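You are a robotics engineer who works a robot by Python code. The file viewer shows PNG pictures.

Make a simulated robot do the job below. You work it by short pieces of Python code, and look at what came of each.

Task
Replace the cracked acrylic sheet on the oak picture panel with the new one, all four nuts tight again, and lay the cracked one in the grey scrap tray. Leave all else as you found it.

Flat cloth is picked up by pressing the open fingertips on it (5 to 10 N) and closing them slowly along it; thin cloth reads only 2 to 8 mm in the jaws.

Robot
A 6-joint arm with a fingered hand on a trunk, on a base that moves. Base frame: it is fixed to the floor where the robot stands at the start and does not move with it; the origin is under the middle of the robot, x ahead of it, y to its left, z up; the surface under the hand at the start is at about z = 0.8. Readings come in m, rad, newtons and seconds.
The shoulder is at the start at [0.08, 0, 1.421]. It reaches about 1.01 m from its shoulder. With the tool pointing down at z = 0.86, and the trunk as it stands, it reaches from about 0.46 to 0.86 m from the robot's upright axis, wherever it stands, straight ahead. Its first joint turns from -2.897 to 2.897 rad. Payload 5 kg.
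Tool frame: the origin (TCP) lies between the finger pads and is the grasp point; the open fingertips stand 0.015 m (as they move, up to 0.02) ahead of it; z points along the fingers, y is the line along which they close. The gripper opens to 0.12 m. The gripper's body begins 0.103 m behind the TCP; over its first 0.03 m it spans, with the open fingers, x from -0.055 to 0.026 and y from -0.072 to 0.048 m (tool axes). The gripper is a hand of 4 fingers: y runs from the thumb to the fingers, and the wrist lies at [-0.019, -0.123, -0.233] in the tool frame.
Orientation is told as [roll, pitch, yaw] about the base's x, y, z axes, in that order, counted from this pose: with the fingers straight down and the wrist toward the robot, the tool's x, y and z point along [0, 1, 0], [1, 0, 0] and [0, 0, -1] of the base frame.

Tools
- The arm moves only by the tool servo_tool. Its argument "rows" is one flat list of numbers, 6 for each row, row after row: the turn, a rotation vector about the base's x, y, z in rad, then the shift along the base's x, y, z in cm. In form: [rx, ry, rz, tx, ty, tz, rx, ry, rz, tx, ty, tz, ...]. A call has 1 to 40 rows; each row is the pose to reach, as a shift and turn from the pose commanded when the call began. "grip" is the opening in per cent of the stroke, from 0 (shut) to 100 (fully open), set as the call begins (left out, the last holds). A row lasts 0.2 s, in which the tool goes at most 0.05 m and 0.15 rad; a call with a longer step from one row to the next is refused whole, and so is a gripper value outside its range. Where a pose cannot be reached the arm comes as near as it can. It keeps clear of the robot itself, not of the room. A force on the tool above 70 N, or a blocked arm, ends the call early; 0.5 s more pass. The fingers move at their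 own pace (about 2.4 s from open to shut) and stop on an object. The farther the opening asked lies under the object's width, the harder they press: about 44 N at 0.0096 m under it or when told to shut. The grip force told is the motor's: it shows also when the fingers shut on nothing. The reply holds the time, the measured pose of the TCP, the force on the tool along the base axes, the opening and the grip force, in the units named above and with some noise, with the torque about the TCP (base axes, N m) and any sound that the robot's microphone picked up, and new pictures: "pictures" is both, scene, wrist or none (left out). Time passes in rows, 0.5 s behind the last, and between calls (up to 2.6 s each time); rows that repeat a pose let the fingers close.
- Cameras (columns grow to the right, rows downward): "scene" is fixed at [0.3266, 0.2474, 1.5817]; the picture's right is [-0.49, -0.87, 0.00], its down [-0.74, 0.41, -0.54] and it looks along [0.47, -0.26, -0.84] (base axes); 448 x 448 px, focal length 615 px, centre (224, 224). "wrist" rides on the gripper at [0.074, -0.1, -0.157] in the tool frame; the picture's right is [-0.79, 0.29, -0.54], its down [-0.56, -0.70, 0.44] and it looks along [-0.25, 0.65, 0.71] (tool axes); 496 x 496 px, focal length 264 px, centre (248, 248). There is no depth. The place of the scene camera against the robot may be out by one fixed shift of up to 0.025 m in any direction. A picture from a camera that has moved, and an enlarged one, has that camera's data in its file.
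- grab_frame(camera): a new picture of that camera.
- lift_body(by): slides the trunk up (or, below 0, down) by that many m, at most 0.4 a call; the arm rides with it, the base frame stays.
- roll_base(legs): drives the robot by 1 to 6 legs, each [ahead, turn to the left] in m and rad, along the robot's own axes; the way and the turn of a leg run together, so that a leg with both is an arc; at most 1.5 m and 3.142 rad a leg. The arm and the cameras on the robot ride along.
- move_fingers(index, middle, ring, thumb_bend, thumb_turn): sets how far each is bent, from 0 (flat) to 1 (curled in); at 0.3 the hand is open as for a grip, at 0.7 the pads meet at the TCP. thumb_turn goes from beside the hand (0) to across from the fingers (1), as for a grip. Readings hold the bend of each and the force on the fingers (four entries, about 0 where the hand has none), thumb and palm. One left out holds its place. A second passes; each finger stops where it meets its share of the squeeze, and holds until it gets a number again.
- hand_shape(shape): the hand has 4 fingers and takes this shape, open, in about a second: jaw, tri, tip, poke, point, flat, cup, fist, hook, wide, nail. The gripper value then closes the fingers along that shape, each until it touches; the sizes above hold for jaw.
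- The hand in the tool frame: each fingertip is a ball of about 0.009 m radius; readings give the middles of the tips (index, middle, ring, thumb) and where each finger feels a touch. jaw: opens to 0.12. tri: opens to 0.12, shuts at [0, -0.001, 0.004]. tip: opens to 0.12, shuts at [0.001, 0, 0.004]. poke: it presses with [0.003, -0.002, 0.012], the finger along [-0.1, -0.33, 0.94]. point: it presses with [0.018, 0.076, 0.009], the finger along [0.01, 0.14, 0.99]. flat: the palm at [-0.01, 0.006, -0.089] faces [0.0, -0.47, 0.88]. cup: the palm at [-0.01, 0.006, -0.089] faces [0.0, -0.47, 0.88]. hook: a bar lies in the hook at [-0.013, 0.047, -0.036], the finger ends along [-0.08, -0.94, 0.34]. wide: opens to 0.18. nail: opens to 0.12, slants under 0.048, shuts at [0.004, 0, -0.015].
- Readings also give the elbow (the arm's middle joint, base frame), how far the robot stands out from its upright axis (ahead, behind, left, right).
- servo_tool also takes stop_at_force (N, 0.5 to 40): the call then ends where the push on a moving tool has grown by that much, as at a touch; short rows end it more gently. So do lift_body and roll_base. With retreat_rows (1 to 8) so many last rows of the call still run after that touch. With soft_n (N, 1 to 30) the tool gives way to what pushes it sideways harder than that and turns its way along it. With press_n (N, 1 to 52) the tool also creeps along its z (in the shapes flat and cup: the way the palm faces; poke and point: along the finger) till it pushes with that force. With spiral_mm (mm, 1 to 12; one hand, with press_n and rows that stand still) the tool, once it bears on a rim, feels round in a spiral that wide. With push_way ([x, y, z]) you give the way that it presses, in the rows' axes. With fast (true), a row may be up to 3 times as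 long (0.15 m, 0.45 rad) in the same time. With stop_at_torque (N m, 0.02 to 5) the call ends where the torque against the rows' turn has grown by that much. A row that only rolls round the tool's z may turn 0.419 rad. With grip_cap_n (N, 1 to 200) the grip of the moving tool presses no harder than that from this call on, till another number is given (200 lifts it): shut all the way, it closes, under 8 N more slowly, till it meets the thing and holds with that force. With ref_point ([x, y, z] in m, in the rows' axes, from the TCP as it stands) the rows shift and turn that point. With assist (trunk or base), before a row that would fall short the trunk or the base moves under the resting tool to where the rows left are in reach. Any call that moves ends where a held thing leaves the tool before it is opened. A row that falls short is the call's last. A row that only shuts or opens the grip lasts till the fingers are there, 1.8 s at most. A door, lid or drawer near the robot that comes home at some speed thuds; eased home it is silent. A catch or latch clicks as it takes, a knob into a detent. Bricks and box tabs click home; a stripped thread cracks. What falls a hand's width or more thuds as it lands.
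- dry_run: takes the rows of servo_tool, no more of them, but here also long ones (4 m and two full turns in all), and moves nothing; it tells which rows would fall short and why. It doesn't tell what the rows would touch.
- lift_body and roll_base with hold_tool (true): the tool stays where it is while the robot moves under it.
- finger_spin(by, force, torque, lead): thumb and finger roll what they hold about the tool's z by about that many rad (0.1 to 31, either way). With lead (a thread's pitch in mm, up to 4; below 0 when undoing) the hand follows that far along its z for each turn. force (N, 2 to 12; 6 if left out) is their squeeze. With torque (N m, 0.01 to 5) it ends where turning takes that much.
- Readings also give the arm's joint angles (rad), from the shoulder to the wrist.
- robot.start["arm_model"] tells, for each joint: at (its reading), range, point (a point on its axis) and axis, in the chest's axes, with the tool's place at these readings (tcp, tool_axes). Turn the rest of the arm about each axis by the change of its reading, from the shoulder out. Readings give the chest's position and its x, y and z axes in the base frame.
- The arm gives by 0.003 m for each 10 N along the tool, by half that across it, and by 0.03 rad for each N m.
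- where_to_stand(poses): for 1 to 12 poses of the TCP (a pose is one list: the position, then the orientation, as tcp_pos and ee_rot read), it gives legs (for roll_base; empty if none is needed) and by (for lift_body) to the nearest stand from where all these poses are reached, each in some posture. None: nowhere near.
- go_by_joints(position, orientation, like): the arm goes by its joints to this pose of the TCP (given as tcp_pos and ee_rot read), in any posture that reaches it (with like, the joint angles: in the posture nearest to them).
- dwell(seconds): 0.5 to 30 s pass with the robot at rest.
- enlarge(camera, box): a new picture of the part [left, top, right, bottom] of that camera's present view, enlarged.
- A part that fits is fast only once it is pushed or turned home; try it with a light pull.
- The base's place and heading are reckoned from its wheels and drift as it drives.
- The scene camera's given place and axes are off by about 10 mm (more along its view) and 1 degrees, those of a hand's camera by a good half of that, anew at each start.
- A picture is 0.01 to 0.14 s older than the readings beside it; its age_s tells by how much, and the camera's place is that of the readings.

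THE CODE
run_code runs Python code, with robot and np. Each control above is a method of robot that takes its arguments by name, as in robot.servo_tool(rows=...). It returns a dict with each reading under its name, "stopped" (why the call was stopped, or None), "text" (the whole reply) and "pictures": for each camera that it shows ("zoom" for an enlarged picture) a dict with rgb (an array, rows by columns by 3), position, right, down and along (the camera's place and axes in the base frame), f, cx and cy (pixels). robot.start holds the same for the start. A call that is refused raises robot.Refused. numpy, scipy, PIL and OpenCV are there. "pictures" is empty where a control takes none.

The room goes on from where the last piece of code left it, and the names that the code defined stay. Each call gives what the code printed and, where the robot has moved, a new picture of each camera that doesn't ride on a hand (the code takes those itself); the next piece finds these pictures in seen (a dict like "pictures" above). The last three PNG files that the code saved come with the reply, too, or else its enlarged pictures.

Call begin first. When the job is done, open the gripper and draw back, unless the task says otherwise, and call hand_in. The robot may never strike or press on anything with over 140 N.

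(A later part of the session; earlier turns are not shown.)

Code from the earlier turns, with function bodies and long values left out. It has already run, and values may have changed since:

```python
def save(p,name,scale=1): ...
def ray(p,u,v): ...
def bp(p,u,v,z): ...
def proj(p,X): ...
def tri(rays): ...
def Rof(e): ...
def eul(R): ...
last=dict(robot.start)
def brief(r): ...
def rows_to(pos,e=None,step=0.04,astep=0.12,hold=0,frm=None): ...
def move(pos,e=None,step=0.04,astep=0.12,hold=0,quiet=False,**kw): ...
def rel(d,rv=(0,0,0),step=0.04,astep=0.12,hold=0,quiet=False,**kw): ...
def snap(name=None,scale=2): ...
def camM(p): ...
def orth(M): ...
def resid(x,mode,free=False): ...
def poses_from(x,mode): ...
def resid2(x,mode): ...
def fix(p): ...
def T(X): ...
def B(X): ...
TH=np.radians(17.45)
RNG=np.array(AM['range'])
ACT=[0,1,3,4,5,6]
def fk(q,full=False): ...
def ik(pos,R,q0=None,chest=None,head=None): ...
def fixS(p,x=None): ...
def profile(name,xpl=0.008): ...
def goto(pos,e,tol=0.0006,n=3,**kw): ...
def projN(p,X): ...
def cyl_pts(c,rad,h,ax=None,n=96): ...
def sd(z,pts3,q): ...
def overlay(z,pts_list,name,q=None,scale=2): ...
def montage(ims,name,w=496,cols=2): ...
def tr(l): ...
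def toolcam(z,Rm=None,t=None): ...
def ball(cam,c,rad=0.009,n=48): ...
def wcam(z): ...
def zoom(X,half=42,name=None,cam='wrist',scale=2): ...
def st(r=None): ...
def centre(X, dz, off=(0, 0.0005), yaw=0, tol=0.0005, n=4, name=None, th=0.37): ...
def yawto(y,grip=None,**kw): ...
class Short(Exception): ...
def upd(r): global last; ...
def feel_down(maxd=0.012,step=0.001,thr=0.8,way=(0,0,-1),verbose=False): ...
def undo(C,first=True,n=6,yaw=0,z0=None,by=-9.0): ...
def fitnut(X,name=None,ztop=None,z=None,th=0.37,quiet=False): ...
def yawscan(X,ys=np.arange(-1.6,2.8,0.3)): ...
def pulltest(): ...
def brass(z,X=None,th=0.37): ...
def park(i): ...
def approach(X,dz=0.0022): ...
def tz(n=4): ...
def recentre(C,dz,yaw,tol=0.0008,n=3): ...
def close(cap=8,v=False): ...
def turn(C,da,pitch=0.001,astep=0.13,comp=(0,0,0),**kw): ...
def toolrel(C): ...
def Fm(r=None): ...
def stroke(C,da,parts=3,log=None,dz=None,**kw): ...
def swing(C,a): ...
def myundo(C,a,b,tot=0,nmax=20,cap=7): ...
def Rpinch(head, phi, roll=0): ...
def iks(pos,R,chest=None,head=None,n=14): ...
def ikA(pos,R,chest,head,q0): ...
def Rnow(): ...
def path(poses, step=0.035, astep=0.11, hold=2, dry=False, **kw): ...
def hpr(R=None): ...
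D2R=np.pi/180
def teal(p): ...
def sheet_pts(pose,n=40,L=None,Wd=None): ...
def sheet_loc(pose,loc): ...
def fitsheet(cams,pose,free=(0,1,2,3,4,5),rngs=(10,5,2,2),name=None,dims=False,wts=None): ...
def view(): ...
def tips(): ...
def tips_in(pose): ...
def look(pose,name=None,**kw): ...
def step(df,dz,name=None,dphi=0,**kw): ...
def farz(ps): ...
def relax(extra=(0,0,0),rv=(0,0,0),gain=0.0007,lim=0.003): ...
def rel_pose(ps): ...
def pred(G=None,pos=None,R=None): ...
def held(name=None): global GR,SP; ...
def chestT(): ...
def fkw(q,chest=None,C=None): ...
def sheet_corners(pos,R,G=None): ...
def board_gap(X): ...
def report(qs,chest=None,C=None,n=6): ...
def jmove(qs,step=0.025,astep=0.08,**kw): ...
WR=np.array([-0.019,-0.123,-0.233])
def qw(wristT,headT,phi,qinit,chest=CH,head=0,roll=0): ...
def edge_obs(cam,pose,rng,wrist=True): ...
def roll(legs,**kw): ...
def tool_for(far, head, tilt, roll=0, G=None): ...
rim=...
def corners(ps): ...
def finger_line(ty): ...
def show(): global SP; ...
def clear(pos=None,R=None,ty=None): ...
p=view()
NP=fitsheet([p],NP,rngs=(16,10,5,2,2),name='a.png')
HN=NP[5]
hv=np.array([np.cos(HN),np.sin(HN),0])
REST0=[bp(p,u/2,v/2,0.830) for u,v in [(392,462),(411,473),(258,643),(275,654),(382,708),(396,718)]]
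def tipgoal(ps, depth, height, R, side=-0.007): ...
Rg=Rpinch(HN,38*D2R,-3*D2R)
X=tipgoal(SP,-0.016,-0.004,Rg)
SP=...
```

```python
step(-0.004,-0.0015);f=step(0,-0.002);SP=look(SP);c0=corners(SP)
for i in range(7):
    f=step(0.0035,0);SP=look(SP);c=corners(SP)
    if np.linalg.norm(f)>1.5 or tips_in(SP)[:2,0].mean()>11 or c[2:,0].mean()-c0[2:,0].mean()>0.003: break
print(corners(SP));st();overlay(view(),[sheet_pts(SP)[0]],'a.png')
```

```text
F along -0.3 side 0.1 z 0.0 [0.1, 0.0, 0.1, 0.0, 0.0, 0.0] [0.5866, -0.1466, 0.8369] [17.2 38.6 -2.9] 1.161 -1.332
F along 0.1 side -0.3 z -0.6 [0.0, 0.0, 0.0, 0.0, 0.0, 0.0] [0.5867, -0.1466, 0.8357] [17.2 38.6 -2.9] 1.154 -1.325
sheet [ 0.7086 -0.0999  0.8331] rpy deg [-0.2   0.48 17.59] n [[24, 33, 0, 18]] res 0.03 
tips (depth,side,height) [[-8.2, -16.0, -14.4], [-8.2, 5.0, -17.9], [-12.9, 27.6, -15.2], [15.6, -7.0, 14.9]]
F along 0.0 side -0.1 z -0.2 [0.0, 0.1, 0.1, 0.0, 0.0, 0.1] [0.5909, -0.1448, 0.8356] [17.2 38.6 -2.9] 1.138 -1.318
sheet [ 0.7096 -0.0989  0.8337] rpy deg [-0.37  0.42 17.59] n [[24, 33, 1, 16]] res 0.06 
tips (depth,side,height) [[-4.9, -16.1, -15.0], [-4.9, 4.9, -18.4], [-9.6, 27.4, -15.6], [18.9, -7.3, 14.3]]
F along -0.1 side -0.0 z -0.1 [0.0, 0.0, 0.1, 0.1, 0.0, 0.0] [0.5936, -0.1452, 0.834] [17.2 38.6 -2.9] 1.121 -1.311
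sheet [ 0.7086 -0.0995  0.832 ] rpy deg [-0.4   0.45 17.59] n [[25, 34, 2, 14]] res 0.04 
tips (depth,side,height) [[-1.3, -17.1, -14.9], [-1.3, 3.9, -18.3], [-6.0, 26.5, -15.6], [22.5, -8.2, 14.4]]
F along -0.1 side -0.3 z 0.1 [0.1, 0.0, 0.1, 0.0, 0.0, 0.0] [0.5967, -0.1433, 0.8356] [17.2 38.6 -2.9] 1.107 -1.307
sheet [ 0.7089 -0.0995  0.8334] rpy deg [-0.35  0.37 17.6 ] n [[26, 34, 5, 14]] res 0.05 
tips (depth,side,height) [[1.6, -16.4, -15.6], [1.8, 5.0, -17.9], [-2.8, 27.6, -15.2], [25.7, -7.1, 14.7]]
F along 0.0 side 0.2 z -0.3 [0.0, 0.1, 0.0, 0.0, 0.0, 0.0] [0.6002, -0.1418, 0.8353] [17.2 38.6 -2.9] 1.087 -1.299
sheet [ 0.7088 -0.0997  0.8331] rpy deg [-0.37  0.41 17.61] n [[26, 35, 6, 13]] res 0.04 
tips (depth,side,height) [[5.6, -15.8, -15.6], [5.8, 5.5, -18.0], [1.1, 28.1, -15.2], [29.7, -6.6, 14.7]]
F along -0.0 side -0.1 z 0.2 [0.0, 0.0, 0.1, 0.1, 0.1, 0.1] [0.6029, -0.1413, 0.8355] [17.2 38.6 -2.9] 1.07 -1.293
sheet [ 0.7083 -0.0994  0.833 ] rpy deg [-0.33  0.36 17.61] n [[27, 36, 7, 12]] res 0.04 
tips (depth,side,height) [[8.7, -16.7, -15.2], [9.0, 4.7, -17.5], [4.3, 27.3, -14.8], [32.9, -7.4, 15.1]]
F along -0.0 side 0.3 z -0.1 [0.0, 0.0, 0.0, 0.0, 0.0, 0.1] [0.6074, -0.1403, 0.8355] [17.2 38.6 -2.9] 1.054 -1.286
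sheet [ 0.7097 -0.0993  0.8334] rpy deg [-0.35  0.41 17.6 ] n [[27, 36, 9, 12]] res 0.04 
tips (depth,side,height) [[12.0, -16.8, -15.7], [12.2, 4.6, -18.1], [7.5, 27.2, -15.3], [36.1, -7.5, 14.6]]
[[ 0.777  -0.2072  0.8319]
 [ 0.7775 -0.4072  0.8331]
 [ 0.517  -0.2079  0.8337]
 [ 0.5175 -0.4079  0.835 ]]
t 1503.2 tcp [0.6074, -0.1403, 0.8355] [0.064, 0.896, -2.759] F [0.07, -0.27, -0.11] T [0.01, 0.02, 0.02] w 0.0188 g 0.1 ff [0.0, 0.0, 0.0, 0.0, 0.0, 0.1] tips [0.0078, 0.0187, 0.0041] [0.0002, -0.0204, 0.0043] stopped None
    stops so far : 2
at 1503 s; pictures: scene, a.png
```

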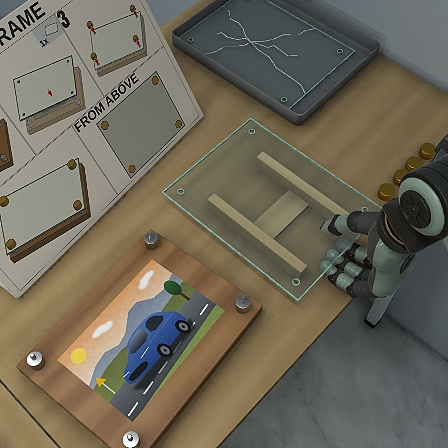

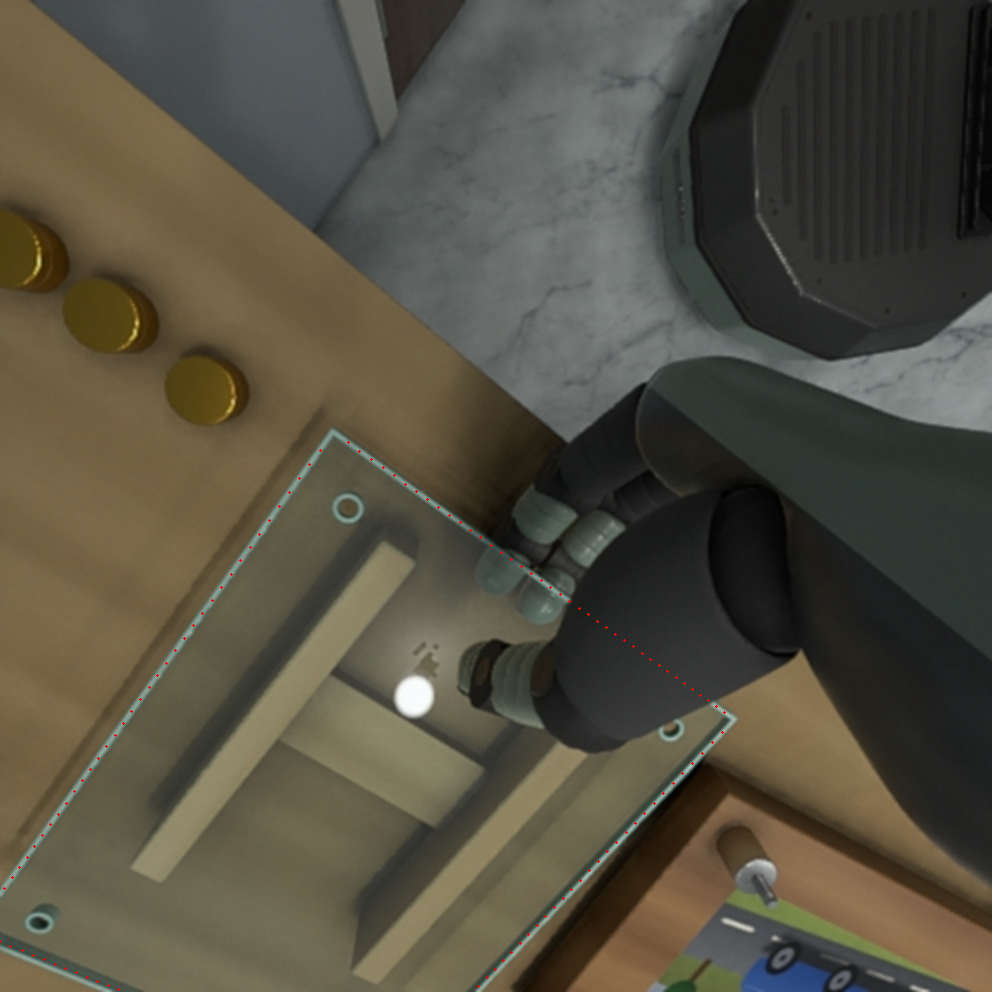

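```python
step(0.003,0.0);step(0,0.007,dphi=-4);step(-0.002,0.005,dphi=-6);SP=look(SP)
rel([0,0,0],hold=7,grip=0,grip_cap_n=5,quiet=True);st();SP=look(SP);print(corners(SP))
for i in range(5):
    need=corners(SP)[2:,0].mean()-0.437
    if need<0.003: break
    d=min(0.02,need);SP[:3]-=hv*d
    f=step(-d,0);SP=look(SP);print(corners(SP)[:,0])
    if tips_in(SP)[:2,0].mean()<8: break
overlay(view(),[sheet_pts(SP)[0],np.array(REST0)],'a.png')
```

```text
F along 0.3 side 0.1 z -0.2 [0.2, 0.0, 0.0, 0.0, 0.1, 0.1] [0.6097, -0.1401, 0.8342] [17.2 38.6 -2.9] 1.038 -1.279
F along -0.2 side 0.1 z -0.8 [0.9, 0.0, 0.0, 0.1, 0.1, 0.1] [0.6099, -0.1389, 0.8424] [16.8 34.4 -2.6] 1.115 -1.241
F along 0.3 side 0.1 z -0.8 [0.6, 0.1, 0.2, 0.0, 0.0, 0.0] [0.6067, -0.1394, 0.8467] [16.7 28.6 -2.8] 1.201 -1.159
sheet [ 0.7091 -0.0983  0.8356] rpy deg [ 0.04  2.81 17.4 ] n [[40, 40, 40, 12]] res 0.07 
tips (depth,side,height) [[15.8, -17.0, -13.4], [16.1, 4.0, -14.9], [12.3, 26.4, -13.8], [32.3, -8.0, 22.2]]
t 1509.7 tcp [0.6068, -0.1392, 0.8466] [0.093, 1.07, -2.744] F [0.37, -0.03, -0.47] T [-0.03, -0.02, 0.03] w 0.0086 g 5.3 ff [0.5, 1.3, 0.5, 0.1, 1.6, 0.0] tips [0.0067, 0.0164, 0.004] [-0.0006, -0.0065, 0.0012] stopped None
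    touch : [[0.0081, 0.0091, 0.0008], [-0.0136, 0.0083, 0.0009], [-0.0365, 0.0094, -0.0044], [-0.0007, 0.0028, 0.0056]]
    stops so far : 2
sheet [ 0.7103 -0.0977  0.8364] rpy deg [ 0.01  3.49 17.36] n [[40, 40, 40, 13]] res 0.09 
tips (depth,side,height) [[15.2, -16.2, -12.8], [16.2, 5.2, -13.1], [11.2, 26.5, -12.7], [22.3, -7.9, 8.8]]
[[ 0.7782 -0.2064  0.8285]
 [ 0.7779 -0.4064  0.8284]
 [ 0.5187 -0.206   0.8443]
 [ 0.5184 -0.406   0.8443]]
F along 0.4 side -0.3 z -0.2 [0.6, 1.6, 0.5, 0.0, 1.6, 0.0] [0.5879, -0.1455, 0.847] [16.7 28.6 -2.9] 1.279 -1.185
sheet [ 0.6908 -0.1034  0.8379] rpy deg [-0.12  3.07 17.72] n [[40, 40, 40, 13]] res 0.05 
tips (depth,side,height) [[15.4, -16.2, -13.1], [16.6, 5.2, -13.4], [11.6, 26.5, -12.9], [22.7, -8.0, 8.4]]
[0.7574 0.7583 0.4977 0.4987]
F along 0.4 side 0.0 z 0.1 [0.7, 1.7, 0.4, 0.1, 1.5, 0.0] [0.5707, -0.151, 0.847] [16.7 28.6 -2.9] 1.351 -1.21
sheet [ 0.6735 -0.1086  0.8383] rpy deg [-0.11  2.8  17.87] n [[40, 40, 40, 12]] res 0.04 
tips (depth,side,height) [[15.3, -16.2, -12.9], [16.6, 5.2, -13.2], [11.2, 27.3, -13.7], [22.8, -8.0, 8.6]]
[0.739  0.7405 0.4794 0.4808]
F along 0.5 side 0.1 z -0.1 [1.0, 1.4, 0.2, 0.0, 1.5, 0.0] [0.5504, -0.1588, 0.8466] [16.7 28.5 -2.8] 1.422 -1.232
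sheet [ 0.6534 -0.1161  0.8386] rpy deg [-0.07  2.46 18.03] n [[40, 40, 40, 12]] res 0.05 
tips (depth,side,height) [[16.3, -17.7, -12.4], [16.3, 5.3, -13.2], [11.0, 27.4, -13.7], [23.0, -9.2, 7.6]]
[0.7173 0.7194 0.4576 0.4596]
F along -0.3 side 0.1 z -0.1 [1.5, 1.8, 0.3, 0.0, 2.4, 0.1] [0.5308, -0.1628, 0.847] [16.8 28.5 -2.8] 1.489 -1.25
sheet [ 0.634  -0.1199  0.8385] rpy deg [-0.03  2.49 18.19] n [[40, 40, 40, 12]] res 0.07 
tips (depth,side,height) [[14.8, -17.7, -12.7], [15.3, 4.6, -13.1], [10.7, 27.6, -13.4], [22.1, -9.1, 8.2]]
[0.6975 0.7001 0.4377 0.4403]
at 1519 s; pictures: scene, a.png
```

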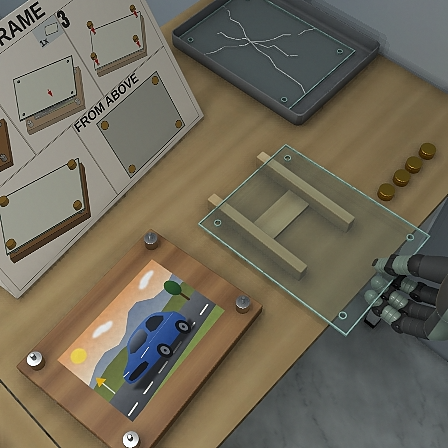

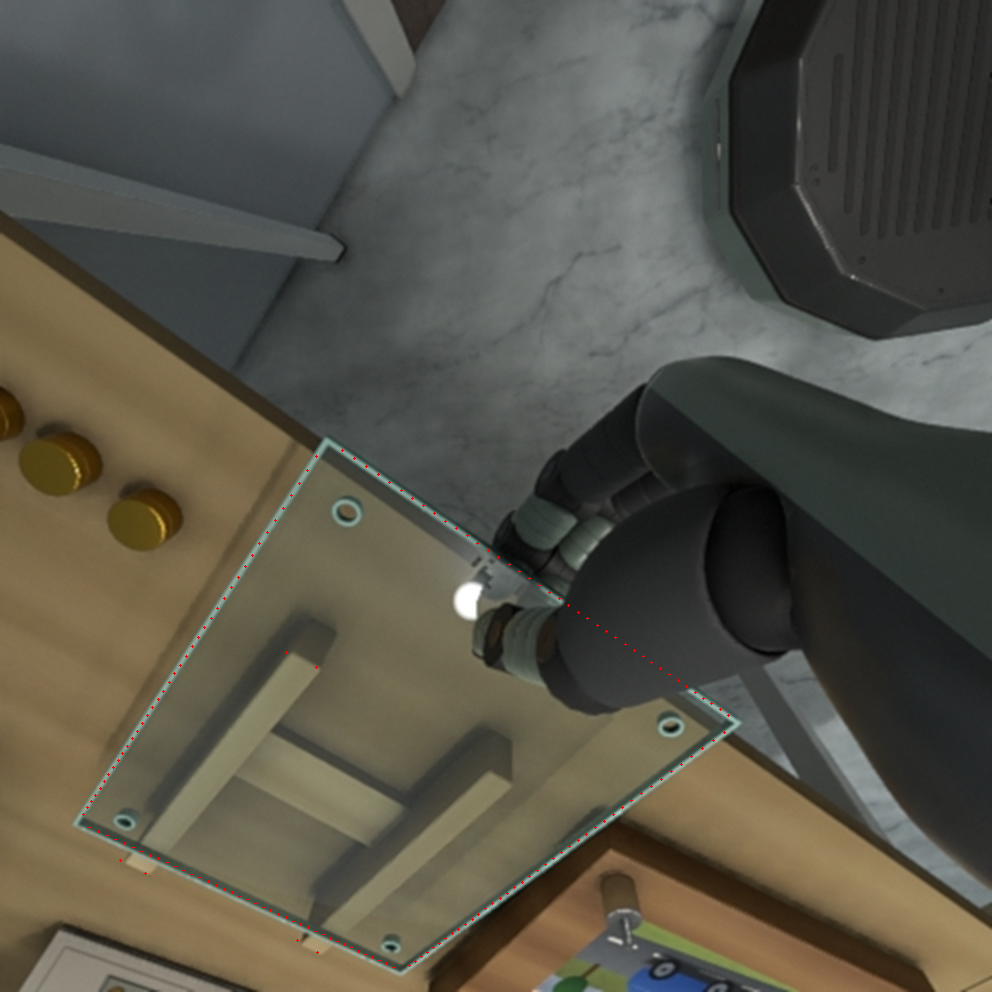

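```python
rel([0,0,-0.003],hold=6,grip=16,quiet=True);SP=look(SP)
step(0,-0.005,dphi=-3);SP=look(SP)
for i in range(4):
    h=tips_in(SP)[:3,2].max();dz=max(-0.003,(-14.5-h)/1000)
    if dz>-0.0008: break
    f=step(0,dz);SP=look(SP)
c0=corners(SP);print(c0)
for i in range(8):
    f=step(0.006,0,dphi=0);SP=look(SP);c=corners(SP)
    if np.linalg.norm(f)>1.2 or tips_in(SP)[:2,0].mean()>53 or c[2:,0].mean()-c0[2:,0].mean()>0.003: break
print(corners(SP));st();overlay(view(),[sheet_pts(SP)[0]],'a.png')
```

```text
sheet [ 0.6334 -0.1211  0.8339] rpy deg [-0.03  0.4  18.05] n [[39, 40, 40, 13]] res 0.08 
tips (depth,side,height) [[12.8, -17.3, -13.1], [14.4, 4.0, -14.2], [9.0, 27.0, -13.3], [28.3, -7.3, 17.6]]
F along -0.1 side -0.0 z -0.2 [0.5, 0.2, 0.2, 0.1, 0.0, 0.0] [0.5307, -0.1638, 0.8397] [16.6 25.2 -2.9] 1.475 -1.157
sheet [ 0.6329 -0.1215  0.8335] rpy deg [-0.08  0.16 18.02] n [[40, 40, 40, 12]] res 0.08 
tips (depth,side,height) [[15.7, -17.8, -13.7], [16.6, 3.9, -14.5], [11.5, 26.4, -14.0], [31.3, -8.4, 21.5]]
F along 0.1 side 0.4 z -1.2 [1.2, 0.0, 0.0, 0.0, 0.0, 0.1] [0.532, -0.1614, 0.8384] [16.8 25.2 -2.9] 1.471 -1.155
sheet [ 0.6333 -0.1198  0.8328] rpy deg [-0.1   0.16 18.13] n [[40, 40, 40, 12]] res 0.08 
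tips (depth,side,height) [[16.7, -17.0, -13.4], [17.6, 4.5, -15.1], [12.7, 27.0, -12.9], [32.3, -7.8, 20.9]]
F along 0.3 side 0.1 z -0.3 [0.3, 0.1, 0.0, 0.0, 0.0, 0.1] [0.5308, -0.1617, 0.8379] [16.8 25.2 -2.9] 1.47 -1.152
sheet [ 0.6329 -0.1199  0.8337] rpy deg [-0.05  0.18 18.14] n [[40, 40, 40, 12]] res 0.1 
tips (depth,side,height) [[15.9, -17.9, -14.1], [16.8, 4.5, -16.5], [11.9, 27.1, -14.4], [31.6, -7.8, 19.4]]
[[ 0.6966 -0.2026  0.8332]
 [ 0.699  -0.4026  0.8333]
 [ 0.4366 -0.2057  0.834 ]
 [ 0.439  -0.4057  0.8342]]
F along 0.3 side 0.0 z -0.3 [0.2, 0.1, 0.0, 0.1, 0.0, 0.0] [0.5368, -0.1596, 0.8375] [16.8 25.2 -2.9] 1.45 -1.147
sheet [ 0.633  -0.1202  0.8332] rpy deg [-0.07  0.17 18.13] n [[40, 40, 40, 12]] res 0.09 
tips (depth,side,height) [[22.2, -17.5, -14.0], [23.2, 4.9, -16.4], [18.3, 27.5, -14.3], [37.9, -7.4, 19.5]]
F along -0.1 side 0.3 z -0.1 [0.0, 0.0, 0.0, 0.0, 0.0, 0.1] [0.542, -0.1595, 0.837] [16.8 25.2 -2.9] 1.429 -1.141
sheet [ 0.6324 -0.121   0.8329] rpy deg [-0.02  0.16 18.14] n [[40, 40, 40, 12]] res 0.09 
tips (depth,side,height) [[27.9, -15.7, -14.2], [28.9, 4.1, -16.6], [24.0, 26.6, -14.5], [43.7, -8.3, 19.3]]
F along -0.1 side 0.3 z -0.3 [0.2, 0.1, 0.0, 0.1, 0.1, 0.0] [0.5492, -0.1575, 0.8382] [16.8 25.2 -2.9] 1.41 -1.136
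sheet [ 0.6334 -0.1209  0.8338] rpy deg [-0.02  0.18 18.14] n [[40, 40, 40, 11]] res 0.09 
tips (depth,side,height) [[34.1, -17.8, -12.8], [35.4, 3.9, -16.3], [30.6, 26.4, -14.1], [50.2, -8.4, 19.7]]
F along 0.0 side -0.1 z -0.1 [0.1, 0.0, 0.0, 0.0, 0.0, 0.0] [0.5538, -0.1564, 0.8361] [16.8 25.2 -2.9] 1.391 -1.129
sheet [ 0.6331 -0.1212  0.8325] rpy deg [-0.02  0.16 18.15] n [[40, 40, 40, 11]] res 0.11 
tips (depth,side,height) [[39.4, -17.3, -13.7], [40.6, 3.8, -17.1], [35.7, 26.3, -14.9], [55.3, -8.5, 18.9]]
F along -4.2 side 0.1 z 1.6 [1.0, 4.3, 0.0, 0.1, 0.1, 0.0] [0.5589, -0.1558, 0.8386] [16.8 25.3 -2.8] 1.374 -1.133
sheet [ 0.6364 -0.1211  0.834 ] rpy deg [-0.01  0.32 18.33] n [[39, 40, 40, 11]] res 0.09 
tips (depth,side,height) [[41.3, -18.2, -15.0], [42.1, 4.6, -13.8], [37.6, 26.5, -14.0], [57.1, -8.5, 19.7]]
[[ 0.6992 -0.2044  0.8332]
 [ 0.7023 -0.4043  0.8332]
 [ 0.4393 -0.2084  0.8347]
 [ 0.4423 -0.4083  0.8347]]
t 1529.6 tcp [0.5589, -0.1558, 0.8386] [0.102, 1.126, -2.735] F [-3.95, -1.34, 1.58] T [0.02, 0.15, 0.06] w 0.0192 g 0.0 ff [1.0, 4.3, 0.0, 0.1, 0.1, 0.0] tips [0.0088, 0.0195, 0.0045] [0.0005, -0.019, 0.0039] stopped None
    touch : [[0.0107, 0.0277, -0.0374], [-0.0135, 0.0409, 0.0009], None, None]
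    stops so far : 2
at 1530 s; pictures: scene, a.png
```

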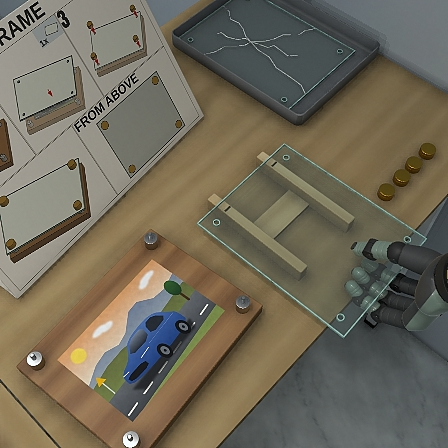

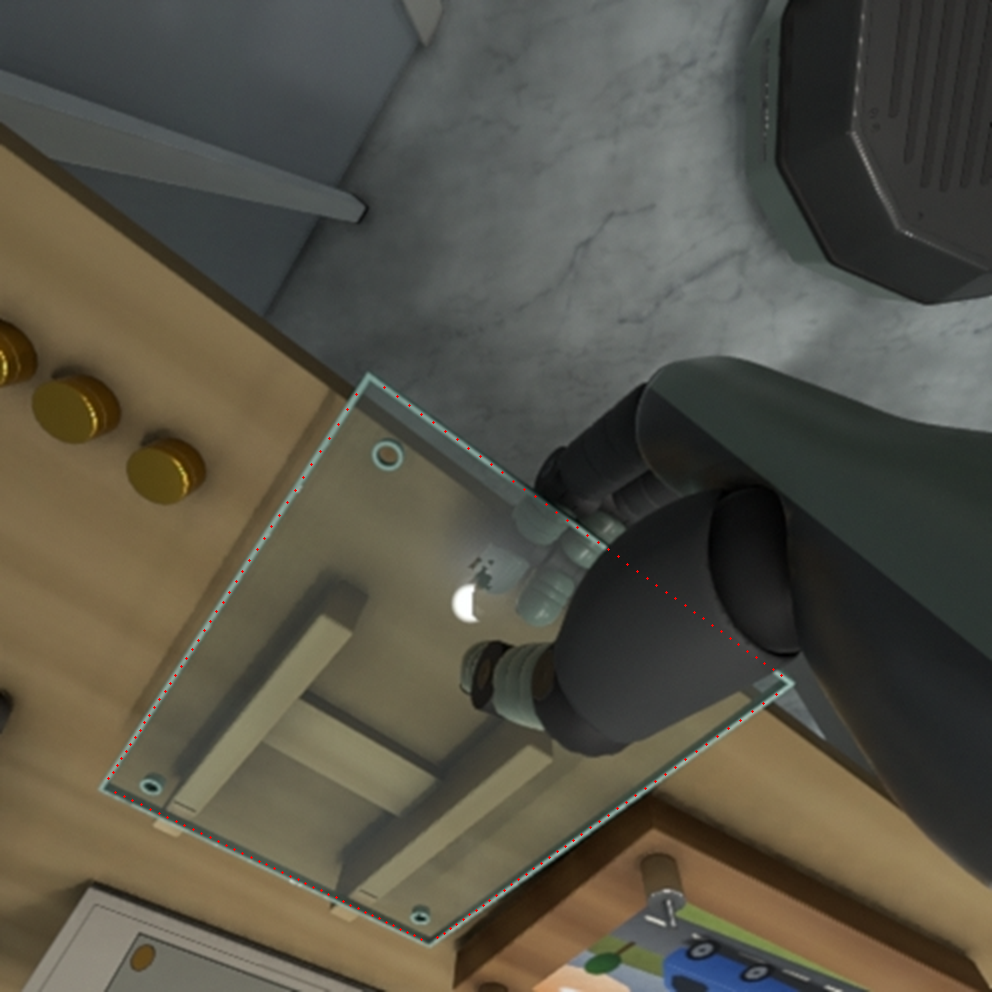

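```python
step(-0.002,0.004);SP=look(SP)
for i in range(4):
    f=step(-0.0008,0.0075,dphi=-5);SP=look(SP)
    if np.linalg.norm(f)>3: break
r=rel([0,0,-0.002],step=0.002,hold=7,grip=0,grip_cap_n=40,quiet=True);st()
r=rel([0,0,0],hold=5,quiet=True);st()
SP=look(SP,'a.png');print(corners(SP));GR=rel_pose(SP)
```

```text
F along 0.1 side -0.1 z -0.9 [1.3, 0.1, 0.0, 0.0, 0.1, 0.0] [0.5586, -0.1553, 0.8395] [16.8 25.2 -2.8] 1.393 -1.136
sheet [ 0.6365 -0.1204  0.8338] rpy deg [-0.03  0.87 18.22] n [[40, 40, 40, 11]] res 0.1 
tips (depth,side,height) [[42.1, -17.5, -14.2], [40.5, 4.3, -15.0], [37.3, 26.3, -13.9], [56.4, -8.6, 20.1]]
F along -0.3 side 0.0 z -1.5 [1.3, 0.0, 0.0, 0.0, 0.0, 0.0] [0.5567, -0.1552, 0.8491] [16.8 20.1 -2.9] 1.428 -1.052
sheet [ 0.6356 -0.12    0.8392] rpy deg [-0.03  2.43 18.34] n [[40, 40, 40, 11]] res 0.09 
tips (depth,side,height) [[43.0, -17.4, -12.5], [41.5, 4.4, -13.6], [38.2, 26.4, -12.9], [53.2, -8.5, 23.2]]
F along 0.2 side -0.1 z -1.8 [1.4, 0.0, 0.0, 0.0, 0.1, 0.0] [0.5573, -0.1557, 0.8559] [16.8 15.5 -2.9] 1.452 -0.97
sheet [ 0.6357 -0.1204  0.8431] rpy deg [-0.05  4.45 18.27] n [[40, 40, 37, 12]] res 0.1 
tips (depth,side,height) [[45.2, -17.7, -12.6], [43.8, 4.1, -13.9], [40.4, 26.0, -13.7], [51.2, -8.7, 24.0]]
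F along 0.1 side 0.1 z -1.1 [1.5, 0.0, 0.0, 0.0, 0.1, 0.0] [0.555, -0.1558, 0.8631] [16.7 10.4 -2.9] 1.466 -0.876
sheet [ 0.6351 -0.1202  0.8471] rpy deg [ 0.    6.43 18.16] n [[36, 40, 34, 13]] res 0.11 
tips (depth,side,height) [[45.3, -17.7, -12.2], [44.1, 4.0, -13.7], [40.8, 26.0, -14.0], [46.8, -8.6, 24.8]]
F along 0.3 side 0.3 z -1.2 [1.3, 0.0, 0.1, 0.0, 0.1, 0.0] [0.5545, -0.1555, 0.8709] [16.8  5.5 -3.1] 1.471 -0.778
sheet [ 0.6346 -0.1202  0.8512] rpy deg [-0.03  8.68 18.05] n [[25, 40, 40, 15]] res 0.07 
tips (depth,side,height) [[47.3, -17.3, -11.3], [45.9, 4.1, -13.1], [42.5, 26.1, -14.0], [43.8, -8.3, 25.5]]
t 1538.8 tcp [0.5549, -0.1559, 0.8687] [0.523, 1.457, -2.325] F [0.01, -0.21, -0.87] T [-0.1, 0.12, -0.04] w 0.0089 g 39.7 ff [20.5, 8.8, 3.4, 0.0, 30.7, 0.0] tips [0.0089, 0.0166, 0.0043] [0.0023, 0.0003, -0.0001] stopped None
    touch : [[0.0087, 0.0109, 0.004], [-0.0133, 0.009, 0.0038], [-0.0334, 0.0074, -0.0003], [0.0016, 0.0079, -0.0001]]
    stops so far : 2
t 1540.1 tcp [0.5551, -0.1557, 0.8689] [0.514, 1.457, -2.331] F [-0.13, 0.09, 0.13] T [-0.08, 0.14, -0.01] w 0.0084 g 39.7 ff [21.0, 9.1, 3.2, 0.0, 31.3, 0.0] tips [0.0092, 0.0171, 0.0039] [0.0023, 0.0003, -0.0001] stopped None
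    touch : [[0.0087, 0.0112, 0.0045], [-0.0125, 0.0091, 0.0041], [-0.0354, 0.0072, 0.0005], [0.0007, 0.0069, -0.0002]]
    stops so far : 2
sheet [ 0.635  -0.1204  0.8521] rpy deg [ 2.6   7.26 18.79] n [[34, 40, 39, 15]] res 0.07 
tips (depth,side,height) [[45.6, -18.3, -10.0], [46.4, 4.9, -11.4], [43.6, 26.5, -10.5], [41.4, -9.7, 6.0]]
[[ 0.6969 -0.2024  0.8401]
 [ 0.7004 -0.4022  0.8311]
 [ 0.439  -0.2085  0.873 ]
 [ 0.4425 -0.4082  0.864 ]]
at 1540 s; pictures: scene, a.png
```

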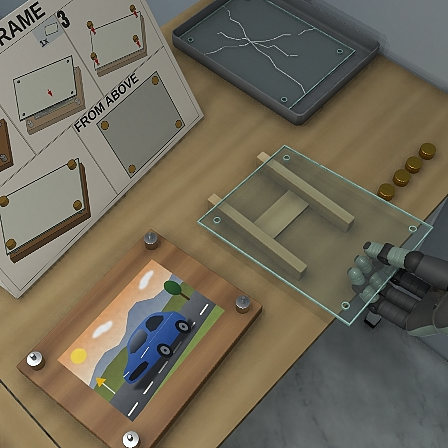

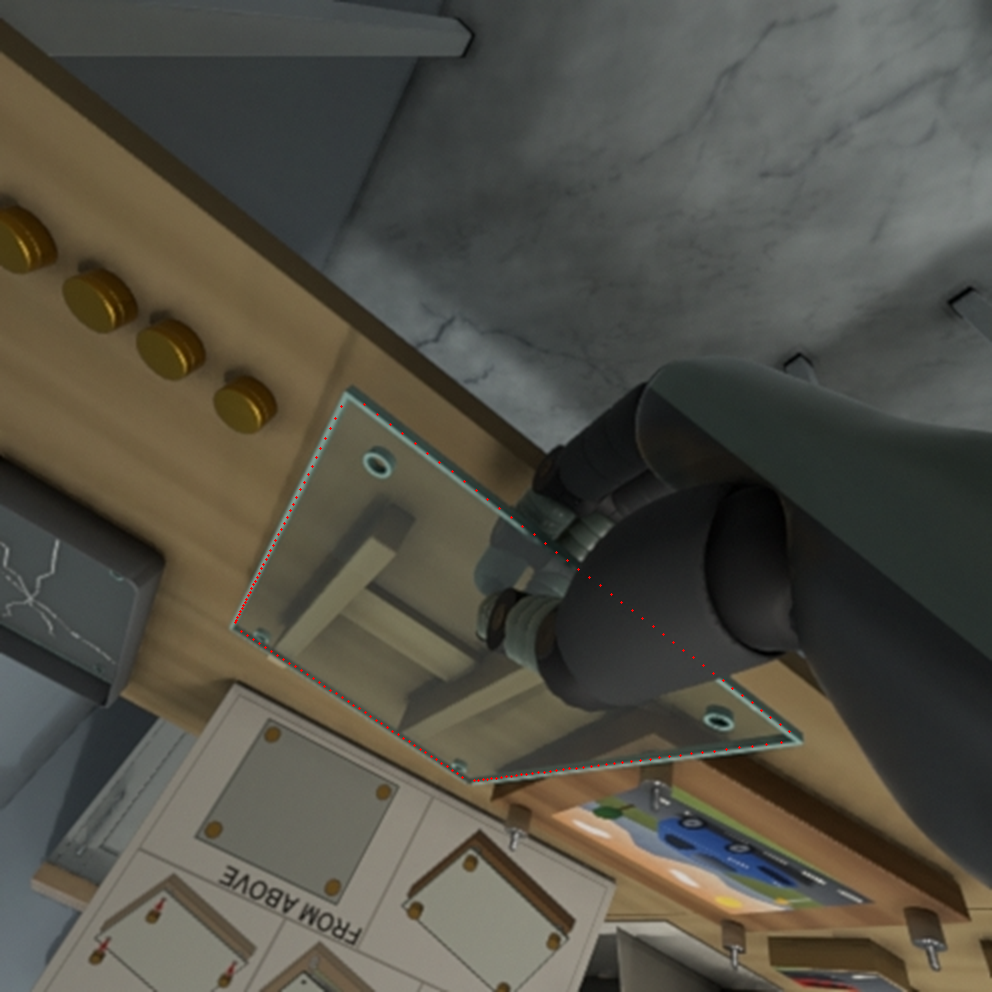

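```python
import inspect
r=upd(robot.dwell(seconds=0.5)); st()
held()
print(corners(SP))
for i in range(3):
    r=upd(robot.lift_body(by=0.02)); print(r['tcp_pos'],r['ft_force'],r['finger forces'],r['stopped'])
    held('h.png' if i==2 else None); print(corners(SP).round(4).tolist())
```

```text
t 1540.6 tcp [0.5551, -0.1557, 0.8689] [0.514, 1.457, -2.331] F [0.1, 0.03, -0.15] T [-0.07, 0.11, 0.0] w 0.0084 g 40.1 ff [20.8, 8.7, 3.1, 0.1, 30.8, 0.0] tips [0.0088, 0.0166, 0.0036] [0.0023, 0.0003, -0.0001] stopped None
    touch : [[0.0083, 0.0109, 0.0046], [-0.0132, 0.0088, 0.0043], [-0.035, 0.0071, -0.0005], [0.001, 0.0065, 0.0002]]
    stops so far : 2
sheet [ 0.635  -0.1205  0.8521] rpy deg [ 2.61  7.27 18.78] n [[34, 40, 39, 15]] res 0.08 
tips (depth,side,height) [[45.3, -17.9, -9.5], [46.4, 4.9, -11.4], [43.7, 26.4, -11.6], [41.4, -9.7, 5.9]]
 slip mm [ 0. -0. -0.] deg [-0.  0.  0.] ff [20.8, 8.7, 3.1, 0.1, 30.8, 0.0]
[[ 0.6969 -0.2025  0.8401]
 [ 0.7004 -0.4022  0.8311]
 [ 0.439  -0.2085  0.873 ]
 [ 0.4425 -0.4082  0.864 ]]
[0.5544, -0.1563, 0.8879] [0.1, -0.4, -2.6] [21.8, 9.1, 2.5, 0.1, 31.1, 0.1] None
sheet [ 0.6338 -0.1202  0.8641] rpy deg [ 4.65 11.81 19.36] n [[30, 40, 40, 16]] res 0.11 
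tips (depth,side,height) [[44.9, -18.3, -8.7], [45.9, 5.1, -10.0], [42.1, 27.4, -10.5], [41.0, -9.3, 7.2]]
 slip mm [-1.8  6.8  0.4] deg [-4.5 -1.   1.7] ff [21.8, 9.1, 2.5, 0.1, 31.1, 0.1]
[[0.6941, -0.2008, 0.8454], [0.6974, -0.4001, 0.8295], [0.4397, -0.2093, 0.8986], [0.443, -0.4086, 0.8828]]
[0.5562, -0.1565, 0.9078] [0.4, 0.4, -2.2] [21.7, 9.3, 2.3, 0.0, 30.9, 0.0] None
sheet [ 0.6325 -0.1203  0.8808] rpy deg [ 4.66 15.13 19.74] n [[16, 40, 40, 17]] res 0.08 
tips (depth,side,height) [[47.7, -18.9, -9.8], [48.7, 4.5, -10.8], [44.9, 26.9, -11.5], [43.2, -8.8, 5.7]]
 slip mm [-1.   4.5 -2.8] deg [-4.  -0.5 -0.5] ff [21.7, 9.3, 2.3, 0.0, 30.9, 0.0]
[[0.6908, -0.1997, 0.8547], [0.6946, -0.3991, 0.839], [0.4401, -0.2097, 0.9226], [0.4438, -0.4091, 0.9069]]
[0.5547, -0.1553, 0.9291] [0.1, 0.2, -2.3] [21.7, 9.4, 2.3, 0.0, 31.1, 0.0] None
sheet [ 0.6286 -0.1195  0.9037] rpy deg [ 4.63 15.64 19.74] n [[20, 40, 40, 17]] res 0.1 
tips (depth,side,height) [[50.5, -19.5, -11.4], [51.5, 3.9, -12.5], [47.7, 26.3, -13.2], [45.9, -9.3, 4.0]]
 slip mm [-0.1 -1.6 -2.5] deg [-0.4  0.1  0. ] ff [21.7, 9.4, 2.3, 0.0, 31.1, 0.0]
[[0.6871, -0.1978, 0.8765], [0.6907, -0.3971, 0.8609], [0.4369, -0.2078, 0.9466], [0.4405, -0.4071, 0.931]]
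at 1543 s; pictures: scene, h.png
```

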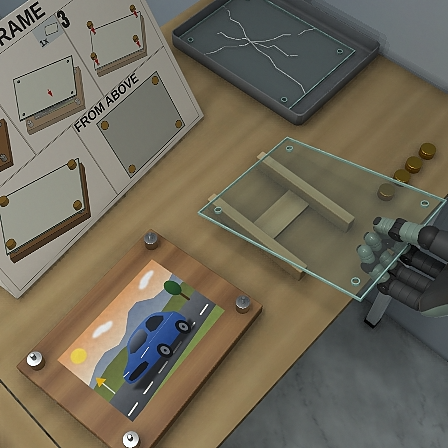

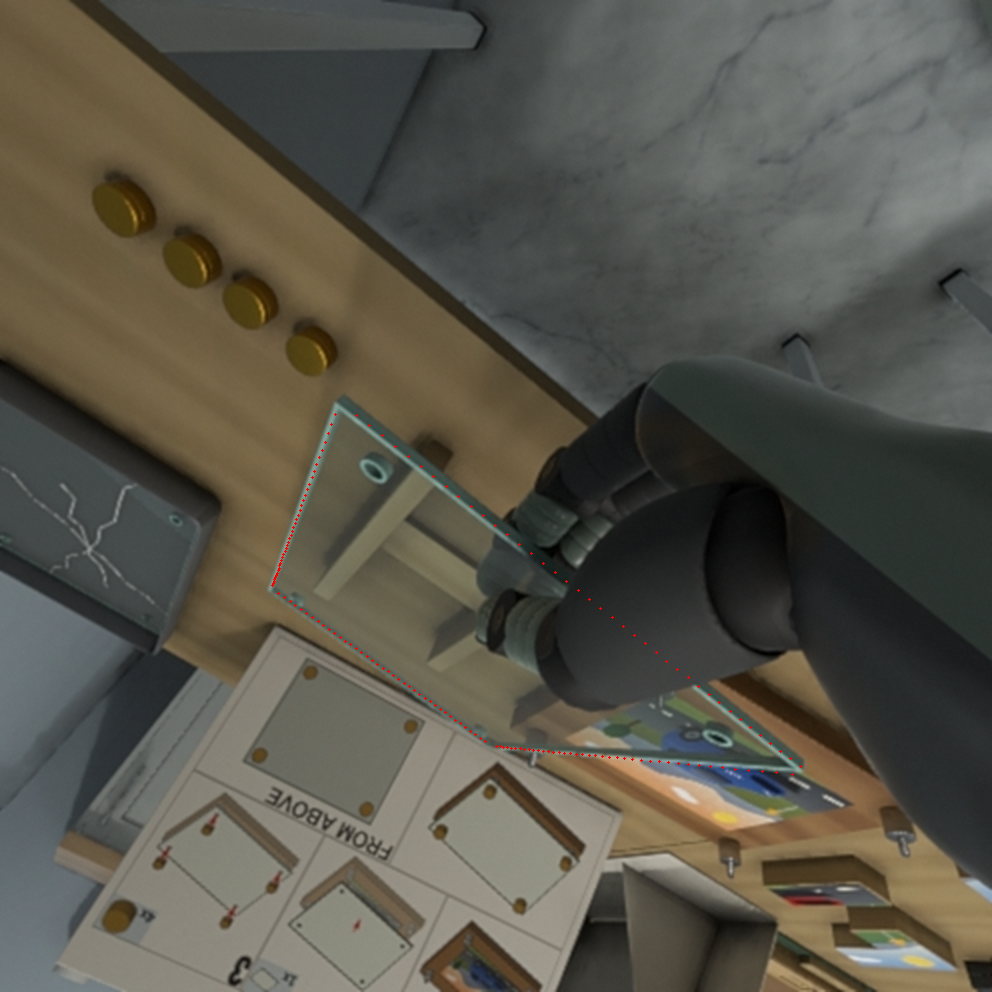

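```python
r=upd(robot.lift_body(by=0.05)); print(r['tcp_pos'],r['ft_force'],r['finger forces'],r['stopped'])
held(); print(corners(SP).round(4).tolist())
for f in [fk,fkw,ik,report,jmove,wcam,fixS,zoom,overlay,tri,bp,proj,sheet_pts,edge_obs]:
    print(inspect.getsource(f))
print({k:last[k] for k in last if k not in ('text','pictures')})
```

```text
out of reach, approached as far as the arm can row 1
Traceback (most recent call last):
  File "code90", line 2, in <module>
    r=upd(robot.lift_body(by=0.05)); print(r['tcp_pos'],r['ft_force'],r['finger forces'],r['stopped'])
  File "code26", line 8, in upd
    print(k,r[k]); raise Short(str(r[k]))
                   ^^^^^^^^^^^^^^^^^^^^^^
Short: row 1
at 1544 s; pictures: scene
```

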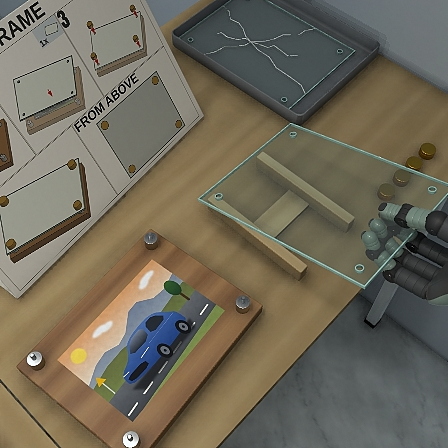

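```python
held(); print(corners(SP).round(4).tolist())
print({k:last[k] for k in last if k not in ('text','pictures')})
```

```text
sheet [ 0.6335 -0.1198  0.9304] rpy deg [ 4.47 15.6  18.96] n [[14, 40, 38, 13]] res 0.08 
tips (depth,side,height) [[46.2, -16.6, -9.3], [46.1, 5.0, -9.9], [43.1, 26.0, -11.3], [40.0, -8.4, 7.0]]
 slip mm [1.3 3.7 4.9] deg [-0.   0.6 -0.2] ff [21.6, 9.4, 2.2, 0.0, 30.8, 0.0]
[[0.6931, -0.2013, 0.9029], [0.6941, -0.4007, 0.8879], [0.4427, -0.2079, 0.9729], [0.4438, -0.4073, 0.9578]]
{'stopped': None, 't': 1544.5, 'tcp_pos': [0.5547, -0.1553, 0.9597], 'ee_rot': [0.511, 1.468, -2.339], 'ft_force': [-0.3, 0.3, -2.4], 'wrist_torque': [-0.15, 0.19, -0.02], 'width': 0.008, 'grip_force': 39.9, 'shape': 'jaw', 'bend': [0.66, 0.67, 0.68, 0.74, 1.0], 'finger forces': [21.6, 9.4, 2.2, 0.0, 30.8, 0.0], 'fingertips': [[0.0069, 0.017, 0.0043], [-0.0146, 0.0149, 0.0035], [-0.0354, 0.0132, -0.0002], [0.001, -0.001, 0.001]], 'touch': [[0.0077, 0.0111, 0.006], [-0.0129, 0.0086, 0.0052], [-0.0334, 0.0064, 0.0009], [0.0009, 0.0064, 0.0005]], 'joint angles': [-0.316, 0.065, 0.0, 1.461, 0.401, -0.766, 2.52], 'elbow': [-0.0002, -0.1529, 1.1569], 'out of reach, approached as far as the arm can': 'row 1', 'trunk travel left (down, up)': [-0.84, 0.0], 'robot x, y, heading': [-0.1421, -0.1122, -0.435], 'stands out': [0.668, 0.296, 0.338, 0.338], 'chest position': [-0.1372, -0.1126, 1.561], 'chest axes': [[0.9056, -0.4241, -0.0006], [0.4241, 0.9056, -0.0002], [0.0006, 0.0, 1.0]], 'stops so far': 2}
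at 1544 s; pictures: none, as the robot has not moved
```

```python
ch=np.array(last['chest position']);hd=-0.435
fw=np.array([np.cos(hd),np.sin(hd),0])
PC=np.array([0.617,0.163,0.8455]);HP=np.radians(113.3);hP=np.array([np.cos(HP),np.sin(HP),0])
print('wristT now',T(np.array(last['tcp_pos'])+Rnow()@WR), RNG.tolist())
far=PC+0.13*hP+[0,0,0.018]
p1,R1=tool_for(far,HP,np.radians(13),0);print(p1,hpr(R1),T(p1+R1@WR))
for adv in (0.14,0.18,0.22):
  for cz in (1.25,1.3,1.35,1.4,1.45,1.56):
    c=ch+fw*adv;c[2]=cz
    out=[]
    for (p,R) in [(p1,R1),(PC-0.07*hP+[0,0,0.0475],Rpinch(HP,8*D2R)),(PC-0.11*hP+[0,0,0.024],Rpinch(HP,26*D2R)),(PC-0.13*hP+[0,0,0.011],Rpinch(HP,32*D2R))]:
        q,e=ik(p,R,[0.3,0.6,0,1.0,1.3,-1.5,2.0],c,hd);out.append((q[ACT].round(2).tolist(),round(e,4)))
    print(adv,cz,out[0],out[1],out[3])
```

```text
wristT now [ 0.2619 -0.286   1.102 ] [[-2.86234, 2.86234], [-1.15192, 2.16421], [0.0, 0.0], [0.03491, 2.56563], [-2.86234, 2.86234], [-2.00713, 2.00713], [-3.00197, 3.00197]]
[0.6571 0.089  0.9187] [111.7   2.4  -7.1] [ 0.6365 -0.3419  1.048 ]
0.14 1.25 ([-0.54, 0.78, 1.08, 0.93, -1.89, 1.53], np.float64(0.0)) ([-0.59, 0.8, 1.04, 0.82, -1.94, 1.59], np.float64(0.0)) ([-0.62, 0.81, 1.13, 0.39, -2.0, 1.5], np.float64(0.0))
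0.14 1.3 ([-0.54, 0.76, 0.97, 0.9, -1.81, 1.42], np.float64(0.0)) ([-0.59, 0.78, 0.92, 0.79, -1.85, 1.49], np.float64(0.0)) ([-0.62, 0.78, 1.05, 0.38, -1.89, 1.46], np.float64(0.0))
0.14 1.35 ([-0.54, 0.77, 0.81, 0.88, -1.71, 1.3], np.float64(0.0)) ([-0.59, 0.8, 0.76, 0.77, -1.73, 1.38], np.float64(0.0)) ([-0.62, 0.76, 0.92, 0.36, -1.76, 1.4], np.float64(0.0))
0.14 1.4 ([-0.54, 0.82, 0.55, 0.87, -1.58, 1.15], np.float64(0.0)) ([-0.59, 0.87, 0.45, 0.75, -1.57, 1.22], np.float64(0.0)) ([-0.62, 0.78, 0.75, 0.36, -1.61, 1.35], np.float64(0.0))
0.14 1.45 ([-0.54, 0.92, 0.21, 0.88, -1.39, 0.97], np.float64(0.0086)) ([-0.59, 0.92, 0.21, 0.76, -1.38, 1.1], np.float64(0.012)) ([-0.62, 0.88, 0.4, 0.36, -1.38, 1.26], np.float64(0.0))
0.14 1.56 ([-0.56, 0.8, 0.21, 0.88, -1.15, 0.92], np.float64(0.0483)) ([-0.61, 0.8, 0.21, 0.76, -1.14, 1.06], np.float64(0.0519)) ([-0.64, 0.83, 0.21, 0.37, -1.01, 1.22], np.float64(0.0376))
0.18 1.25 ([-0.58, 0.68, 1.27, 0.95, -1.91, 1.63], np.float64(0.0)) ([-0.62, 0.7, 1.23, 0.85, -1.97, 1.69], np.float64(0.0)) ([-0.65, 0.71, 1.3, 0.43, -2.01, 1.56], np.float64(0.013))
0.18 1.3 ([-0.58, 0.65, 1.17, 0.92, -1.84, 1.52], np.float64(0.0)) ([-0.62, 0.67, 1.13, 0.81, -1.89, 1.59], np.float64(0.0)) ([-0.66, 0.68, 1.23, 0.39, -1.95, 1.52], np.float64(0.0))
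0.18 1.35 ([-0.58, 0.64, 1.04, 0.9, -1.75, 1.41], np.float64(0.0)) ([-0.62, 0.67, 1.0, 0.79, -1.79, 1.48], np.float64(0.0)) ([-0.66, 0.66, 1.12, 0.37, -1.83, 1.47], np.float64(0.0))
0.18 1.4 ([-0.58, 0.66, 0.87, 0.88, -1.65, 1.29], np.float64(0.0)) ([-0.62, 0.68, 0.82, 0.77, -1.67, 1.37], np.float64(0.0)) ([-0.66, 0.65, 0.99, 0.36, -1.7, 1.42], np.float64(0.0))
0.18 1.45 ([-0.58, 0.72, 0.6, 0.88, -1.52, 1.13], np.float64(0.0)) ([-0.62, 0.77, 0.51, 0.76, -1.51, 1.21], np.float64(0.0)) ([-0.66, 0.68, 0.79, 0.36, -1.54, 1.36], np.float64(0.0))
0.18 1.56 ([-0.59, 0.78, 0.21, 0.9, -1.18, 0.9], np.float64(0.0318)) ([-0.64, 0.78, 0.21, 0.78, -1.16, 1.05], np.float64(0.0357)) ([-0.67, 0.81, 0.21, 0.39, -1.05, 1.22], np.float64(0.0203))
0.22 1.25 ([-0.61, 0.6, 1.42, 0.97, -1.92, 1.71], np.float64(0.0)) ([-0.66, 0.62, 1.39, 0.87, -1.99, 1.77], np.float64(0.0)) ([-0.69, 0.6, 1.47, 0.46, -2.01, 1.63], np.float64(0.0237))
0.22 1.3 ([-0.61, 0.56, 1.33, 0.93, -1.85, 1.6], np.float64(0.0)) ([-0.66, 0.58, 1.3, 0.83, -1.91, 1.67], np.float64(0.0)) ([-0.7, 0.6, 1.38, 0.4, -2.0, 1.59], np.float64(0.0))
0.22 1.35 ([-0.61, 0.54, 1.22, 0.91, -1.77, 1.5], np.float64(0.0)) ([-0.66, 0.56, 1.18, 0.8, -1.82, 1.57], np.float64(0.0)) ([-0.7, 0.57, 1.28, 0.38, -1.88, 1.54], np.float64(0.0))
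0.22 1.4 ([-0.61, 0.54, 1.08, 0.89, -1.68, 1.38], np.float64(0.0)) ([-0.66, 0.57, 1.03, 0.78, -1.71, 1.46], np.float64(0.0)) ([-0.7, 0.55, 1.16, 0.37, -1.76, 1.49], np.float64(0.0))
0.22 1.45 ([-0.61, 0.57, 0.88, 0.88, -1.58, 1.25], np.float64(0.0)) ([-0.66, 0.6, 0.82, 0.77, -1.59, 1.34], np.float64(0.0)) ([-0.7, 0.56, 1.0, 0.36, -1.61, 1.43], np.float64(0.0))
0.22 1.56 ([-0.62, 0.75, 0.21, 0.93, -1.21, 0.88], np.float64(0.016)) ([-0.67, 0.76, 0.21, 0.81, -1.18, 1.04], np.float64(0.0203)) ([-0.7, 0.79, 0.21, 0.41, -1.08, 1.23], np.float64(0.0039))
at 1544 s; pictures: none, as the robot has not moved
```

```python
r=upd(robot.lift_body(by=-0.13,hold_tool=True)); print(r['tcp_pos'],r['joint angles'],r['chest position'],r['ft_force'],r['finger forces'],r['stopped'])
held()
ch=np.array(last['chest position'])
qa=np.array(last['joint angles'])
qb=qw([0.46,-0.27,1.105],90,3,[-0.6,0.55,0,1.1,0.9,-1.7,1.4],chest=ch,head=hd,roll=-7);print(qb)
report([qa,qb],n=9)
```

```text
[0.5563, -0.1569, 0.9619] [-0.314, 0.075, 0.0, 1.827, 0.305, -1.119, 2.681] [-0.1372, -0.111, 1.4335] [0.1, -0.3, -2.6] [22.0, 9.7, 2.9, 0.1, 32.3, 0.0] None
sheet [ 0.6344 -0.1209  0.9299] rpy deg [ 3.21 17.31 19.04] n [[5, 40, 32, 14]] res 0.05 
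tips (depth,side,height) [[46.0, -18.5, -8.7], [45.5, 4.8, -9.8], [43.4, 26.7, -10.7], [39.5, -9.2, 6.8]]
 slip mm [-0.6  2.7 -0.2] deg [-1.7 -0.2 -1.3] ff [22.0, 9.7, 2.9, 0.1, 32.3, 0.0]
[-0.4777  0.5402  0.      1.1454  0.8863 -1.7721  1.3948]
[-0.33  0.13  1.74  0.38 -1.2   2.52] tcpT [ 0.5   -0.281  0.943] [26.9  9.  -3.7] zmin 0.854 u 0.44..0.72 v -0.38..-0.13 board 0.150 elbowT [-0.02 -0.16  1.04]
[-0.35  0.19  1.66  0.45 -1.28  2.36] tcpT [ 0.514 -0.245  0.93 ] [37.8 11.9 -3.6] zmin 0.831 u 0.44..0.73 v -0.34..-0.07 board 0.117 elbowT [ 0.   -0.16  1.04]
[-0.38  0.25  1.57  0.52 -1.36  2.2 ] tcpT [ 0.522 -0.207  0.922] [49.4 13.5 -3. ] zmin 0.817 u 0.43..0.73 v -0.30..-0.00 board 0.098 elbowT [ 0.02 -0.17  1.05]
[-0.4   0.31  1.49  0.6  -1.45  2.04] tcpT [ 0.524 -0.17   0.921] [61.2 13.7 -2.3] zmin 0.813 u 0.42..0.72 v -0.26..0.05 board 0.096 elbowT [ 0.05 -0.17  1.06]
[-0.42  0.37  1.4   0.67 -1.53  1.88] tcpT [ 0.523 -0.134  0.925] [73.1 12.6 -2. ] zmin 0.821 u 0.41..0.70 v -0.22..0.10 board 0.109 elbowT [ 0.07 -0.18  1.07]
[-0.44  0.42  1.32  0.74 -1.61  1.72] tcpT [ 0.516 -0.1    0.936] [84.8 10.2 -2.4] zmin 0.841 u 0.40..0.67 v -0.17..0.13 board 0.139 elbowT [ 0.09 -0.18  1.08]
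[-0.46  0.48  1.23  0.81 -1.69  1.56] tcpT [ 0.506 -0.071  0.952] [96.2  6.9 -4. ] zmin 0.871 u 0.39..0.63 v -0.12..0.15 board 0.288 elbowT [ 0.11 -0.18  1.09]
[-0.48  0.54  1.15  0.89 -1.77  1.39] tcpT [ 0.494 -0.045  0.973] [107.3   3.   -7. ] zmin 0.907 u 0.38..0.59 v -0.09..0.17 board 0.299 elbowT [ 0.13 -0.18  1.1 ]
at 1547 s; pictures: scene
```

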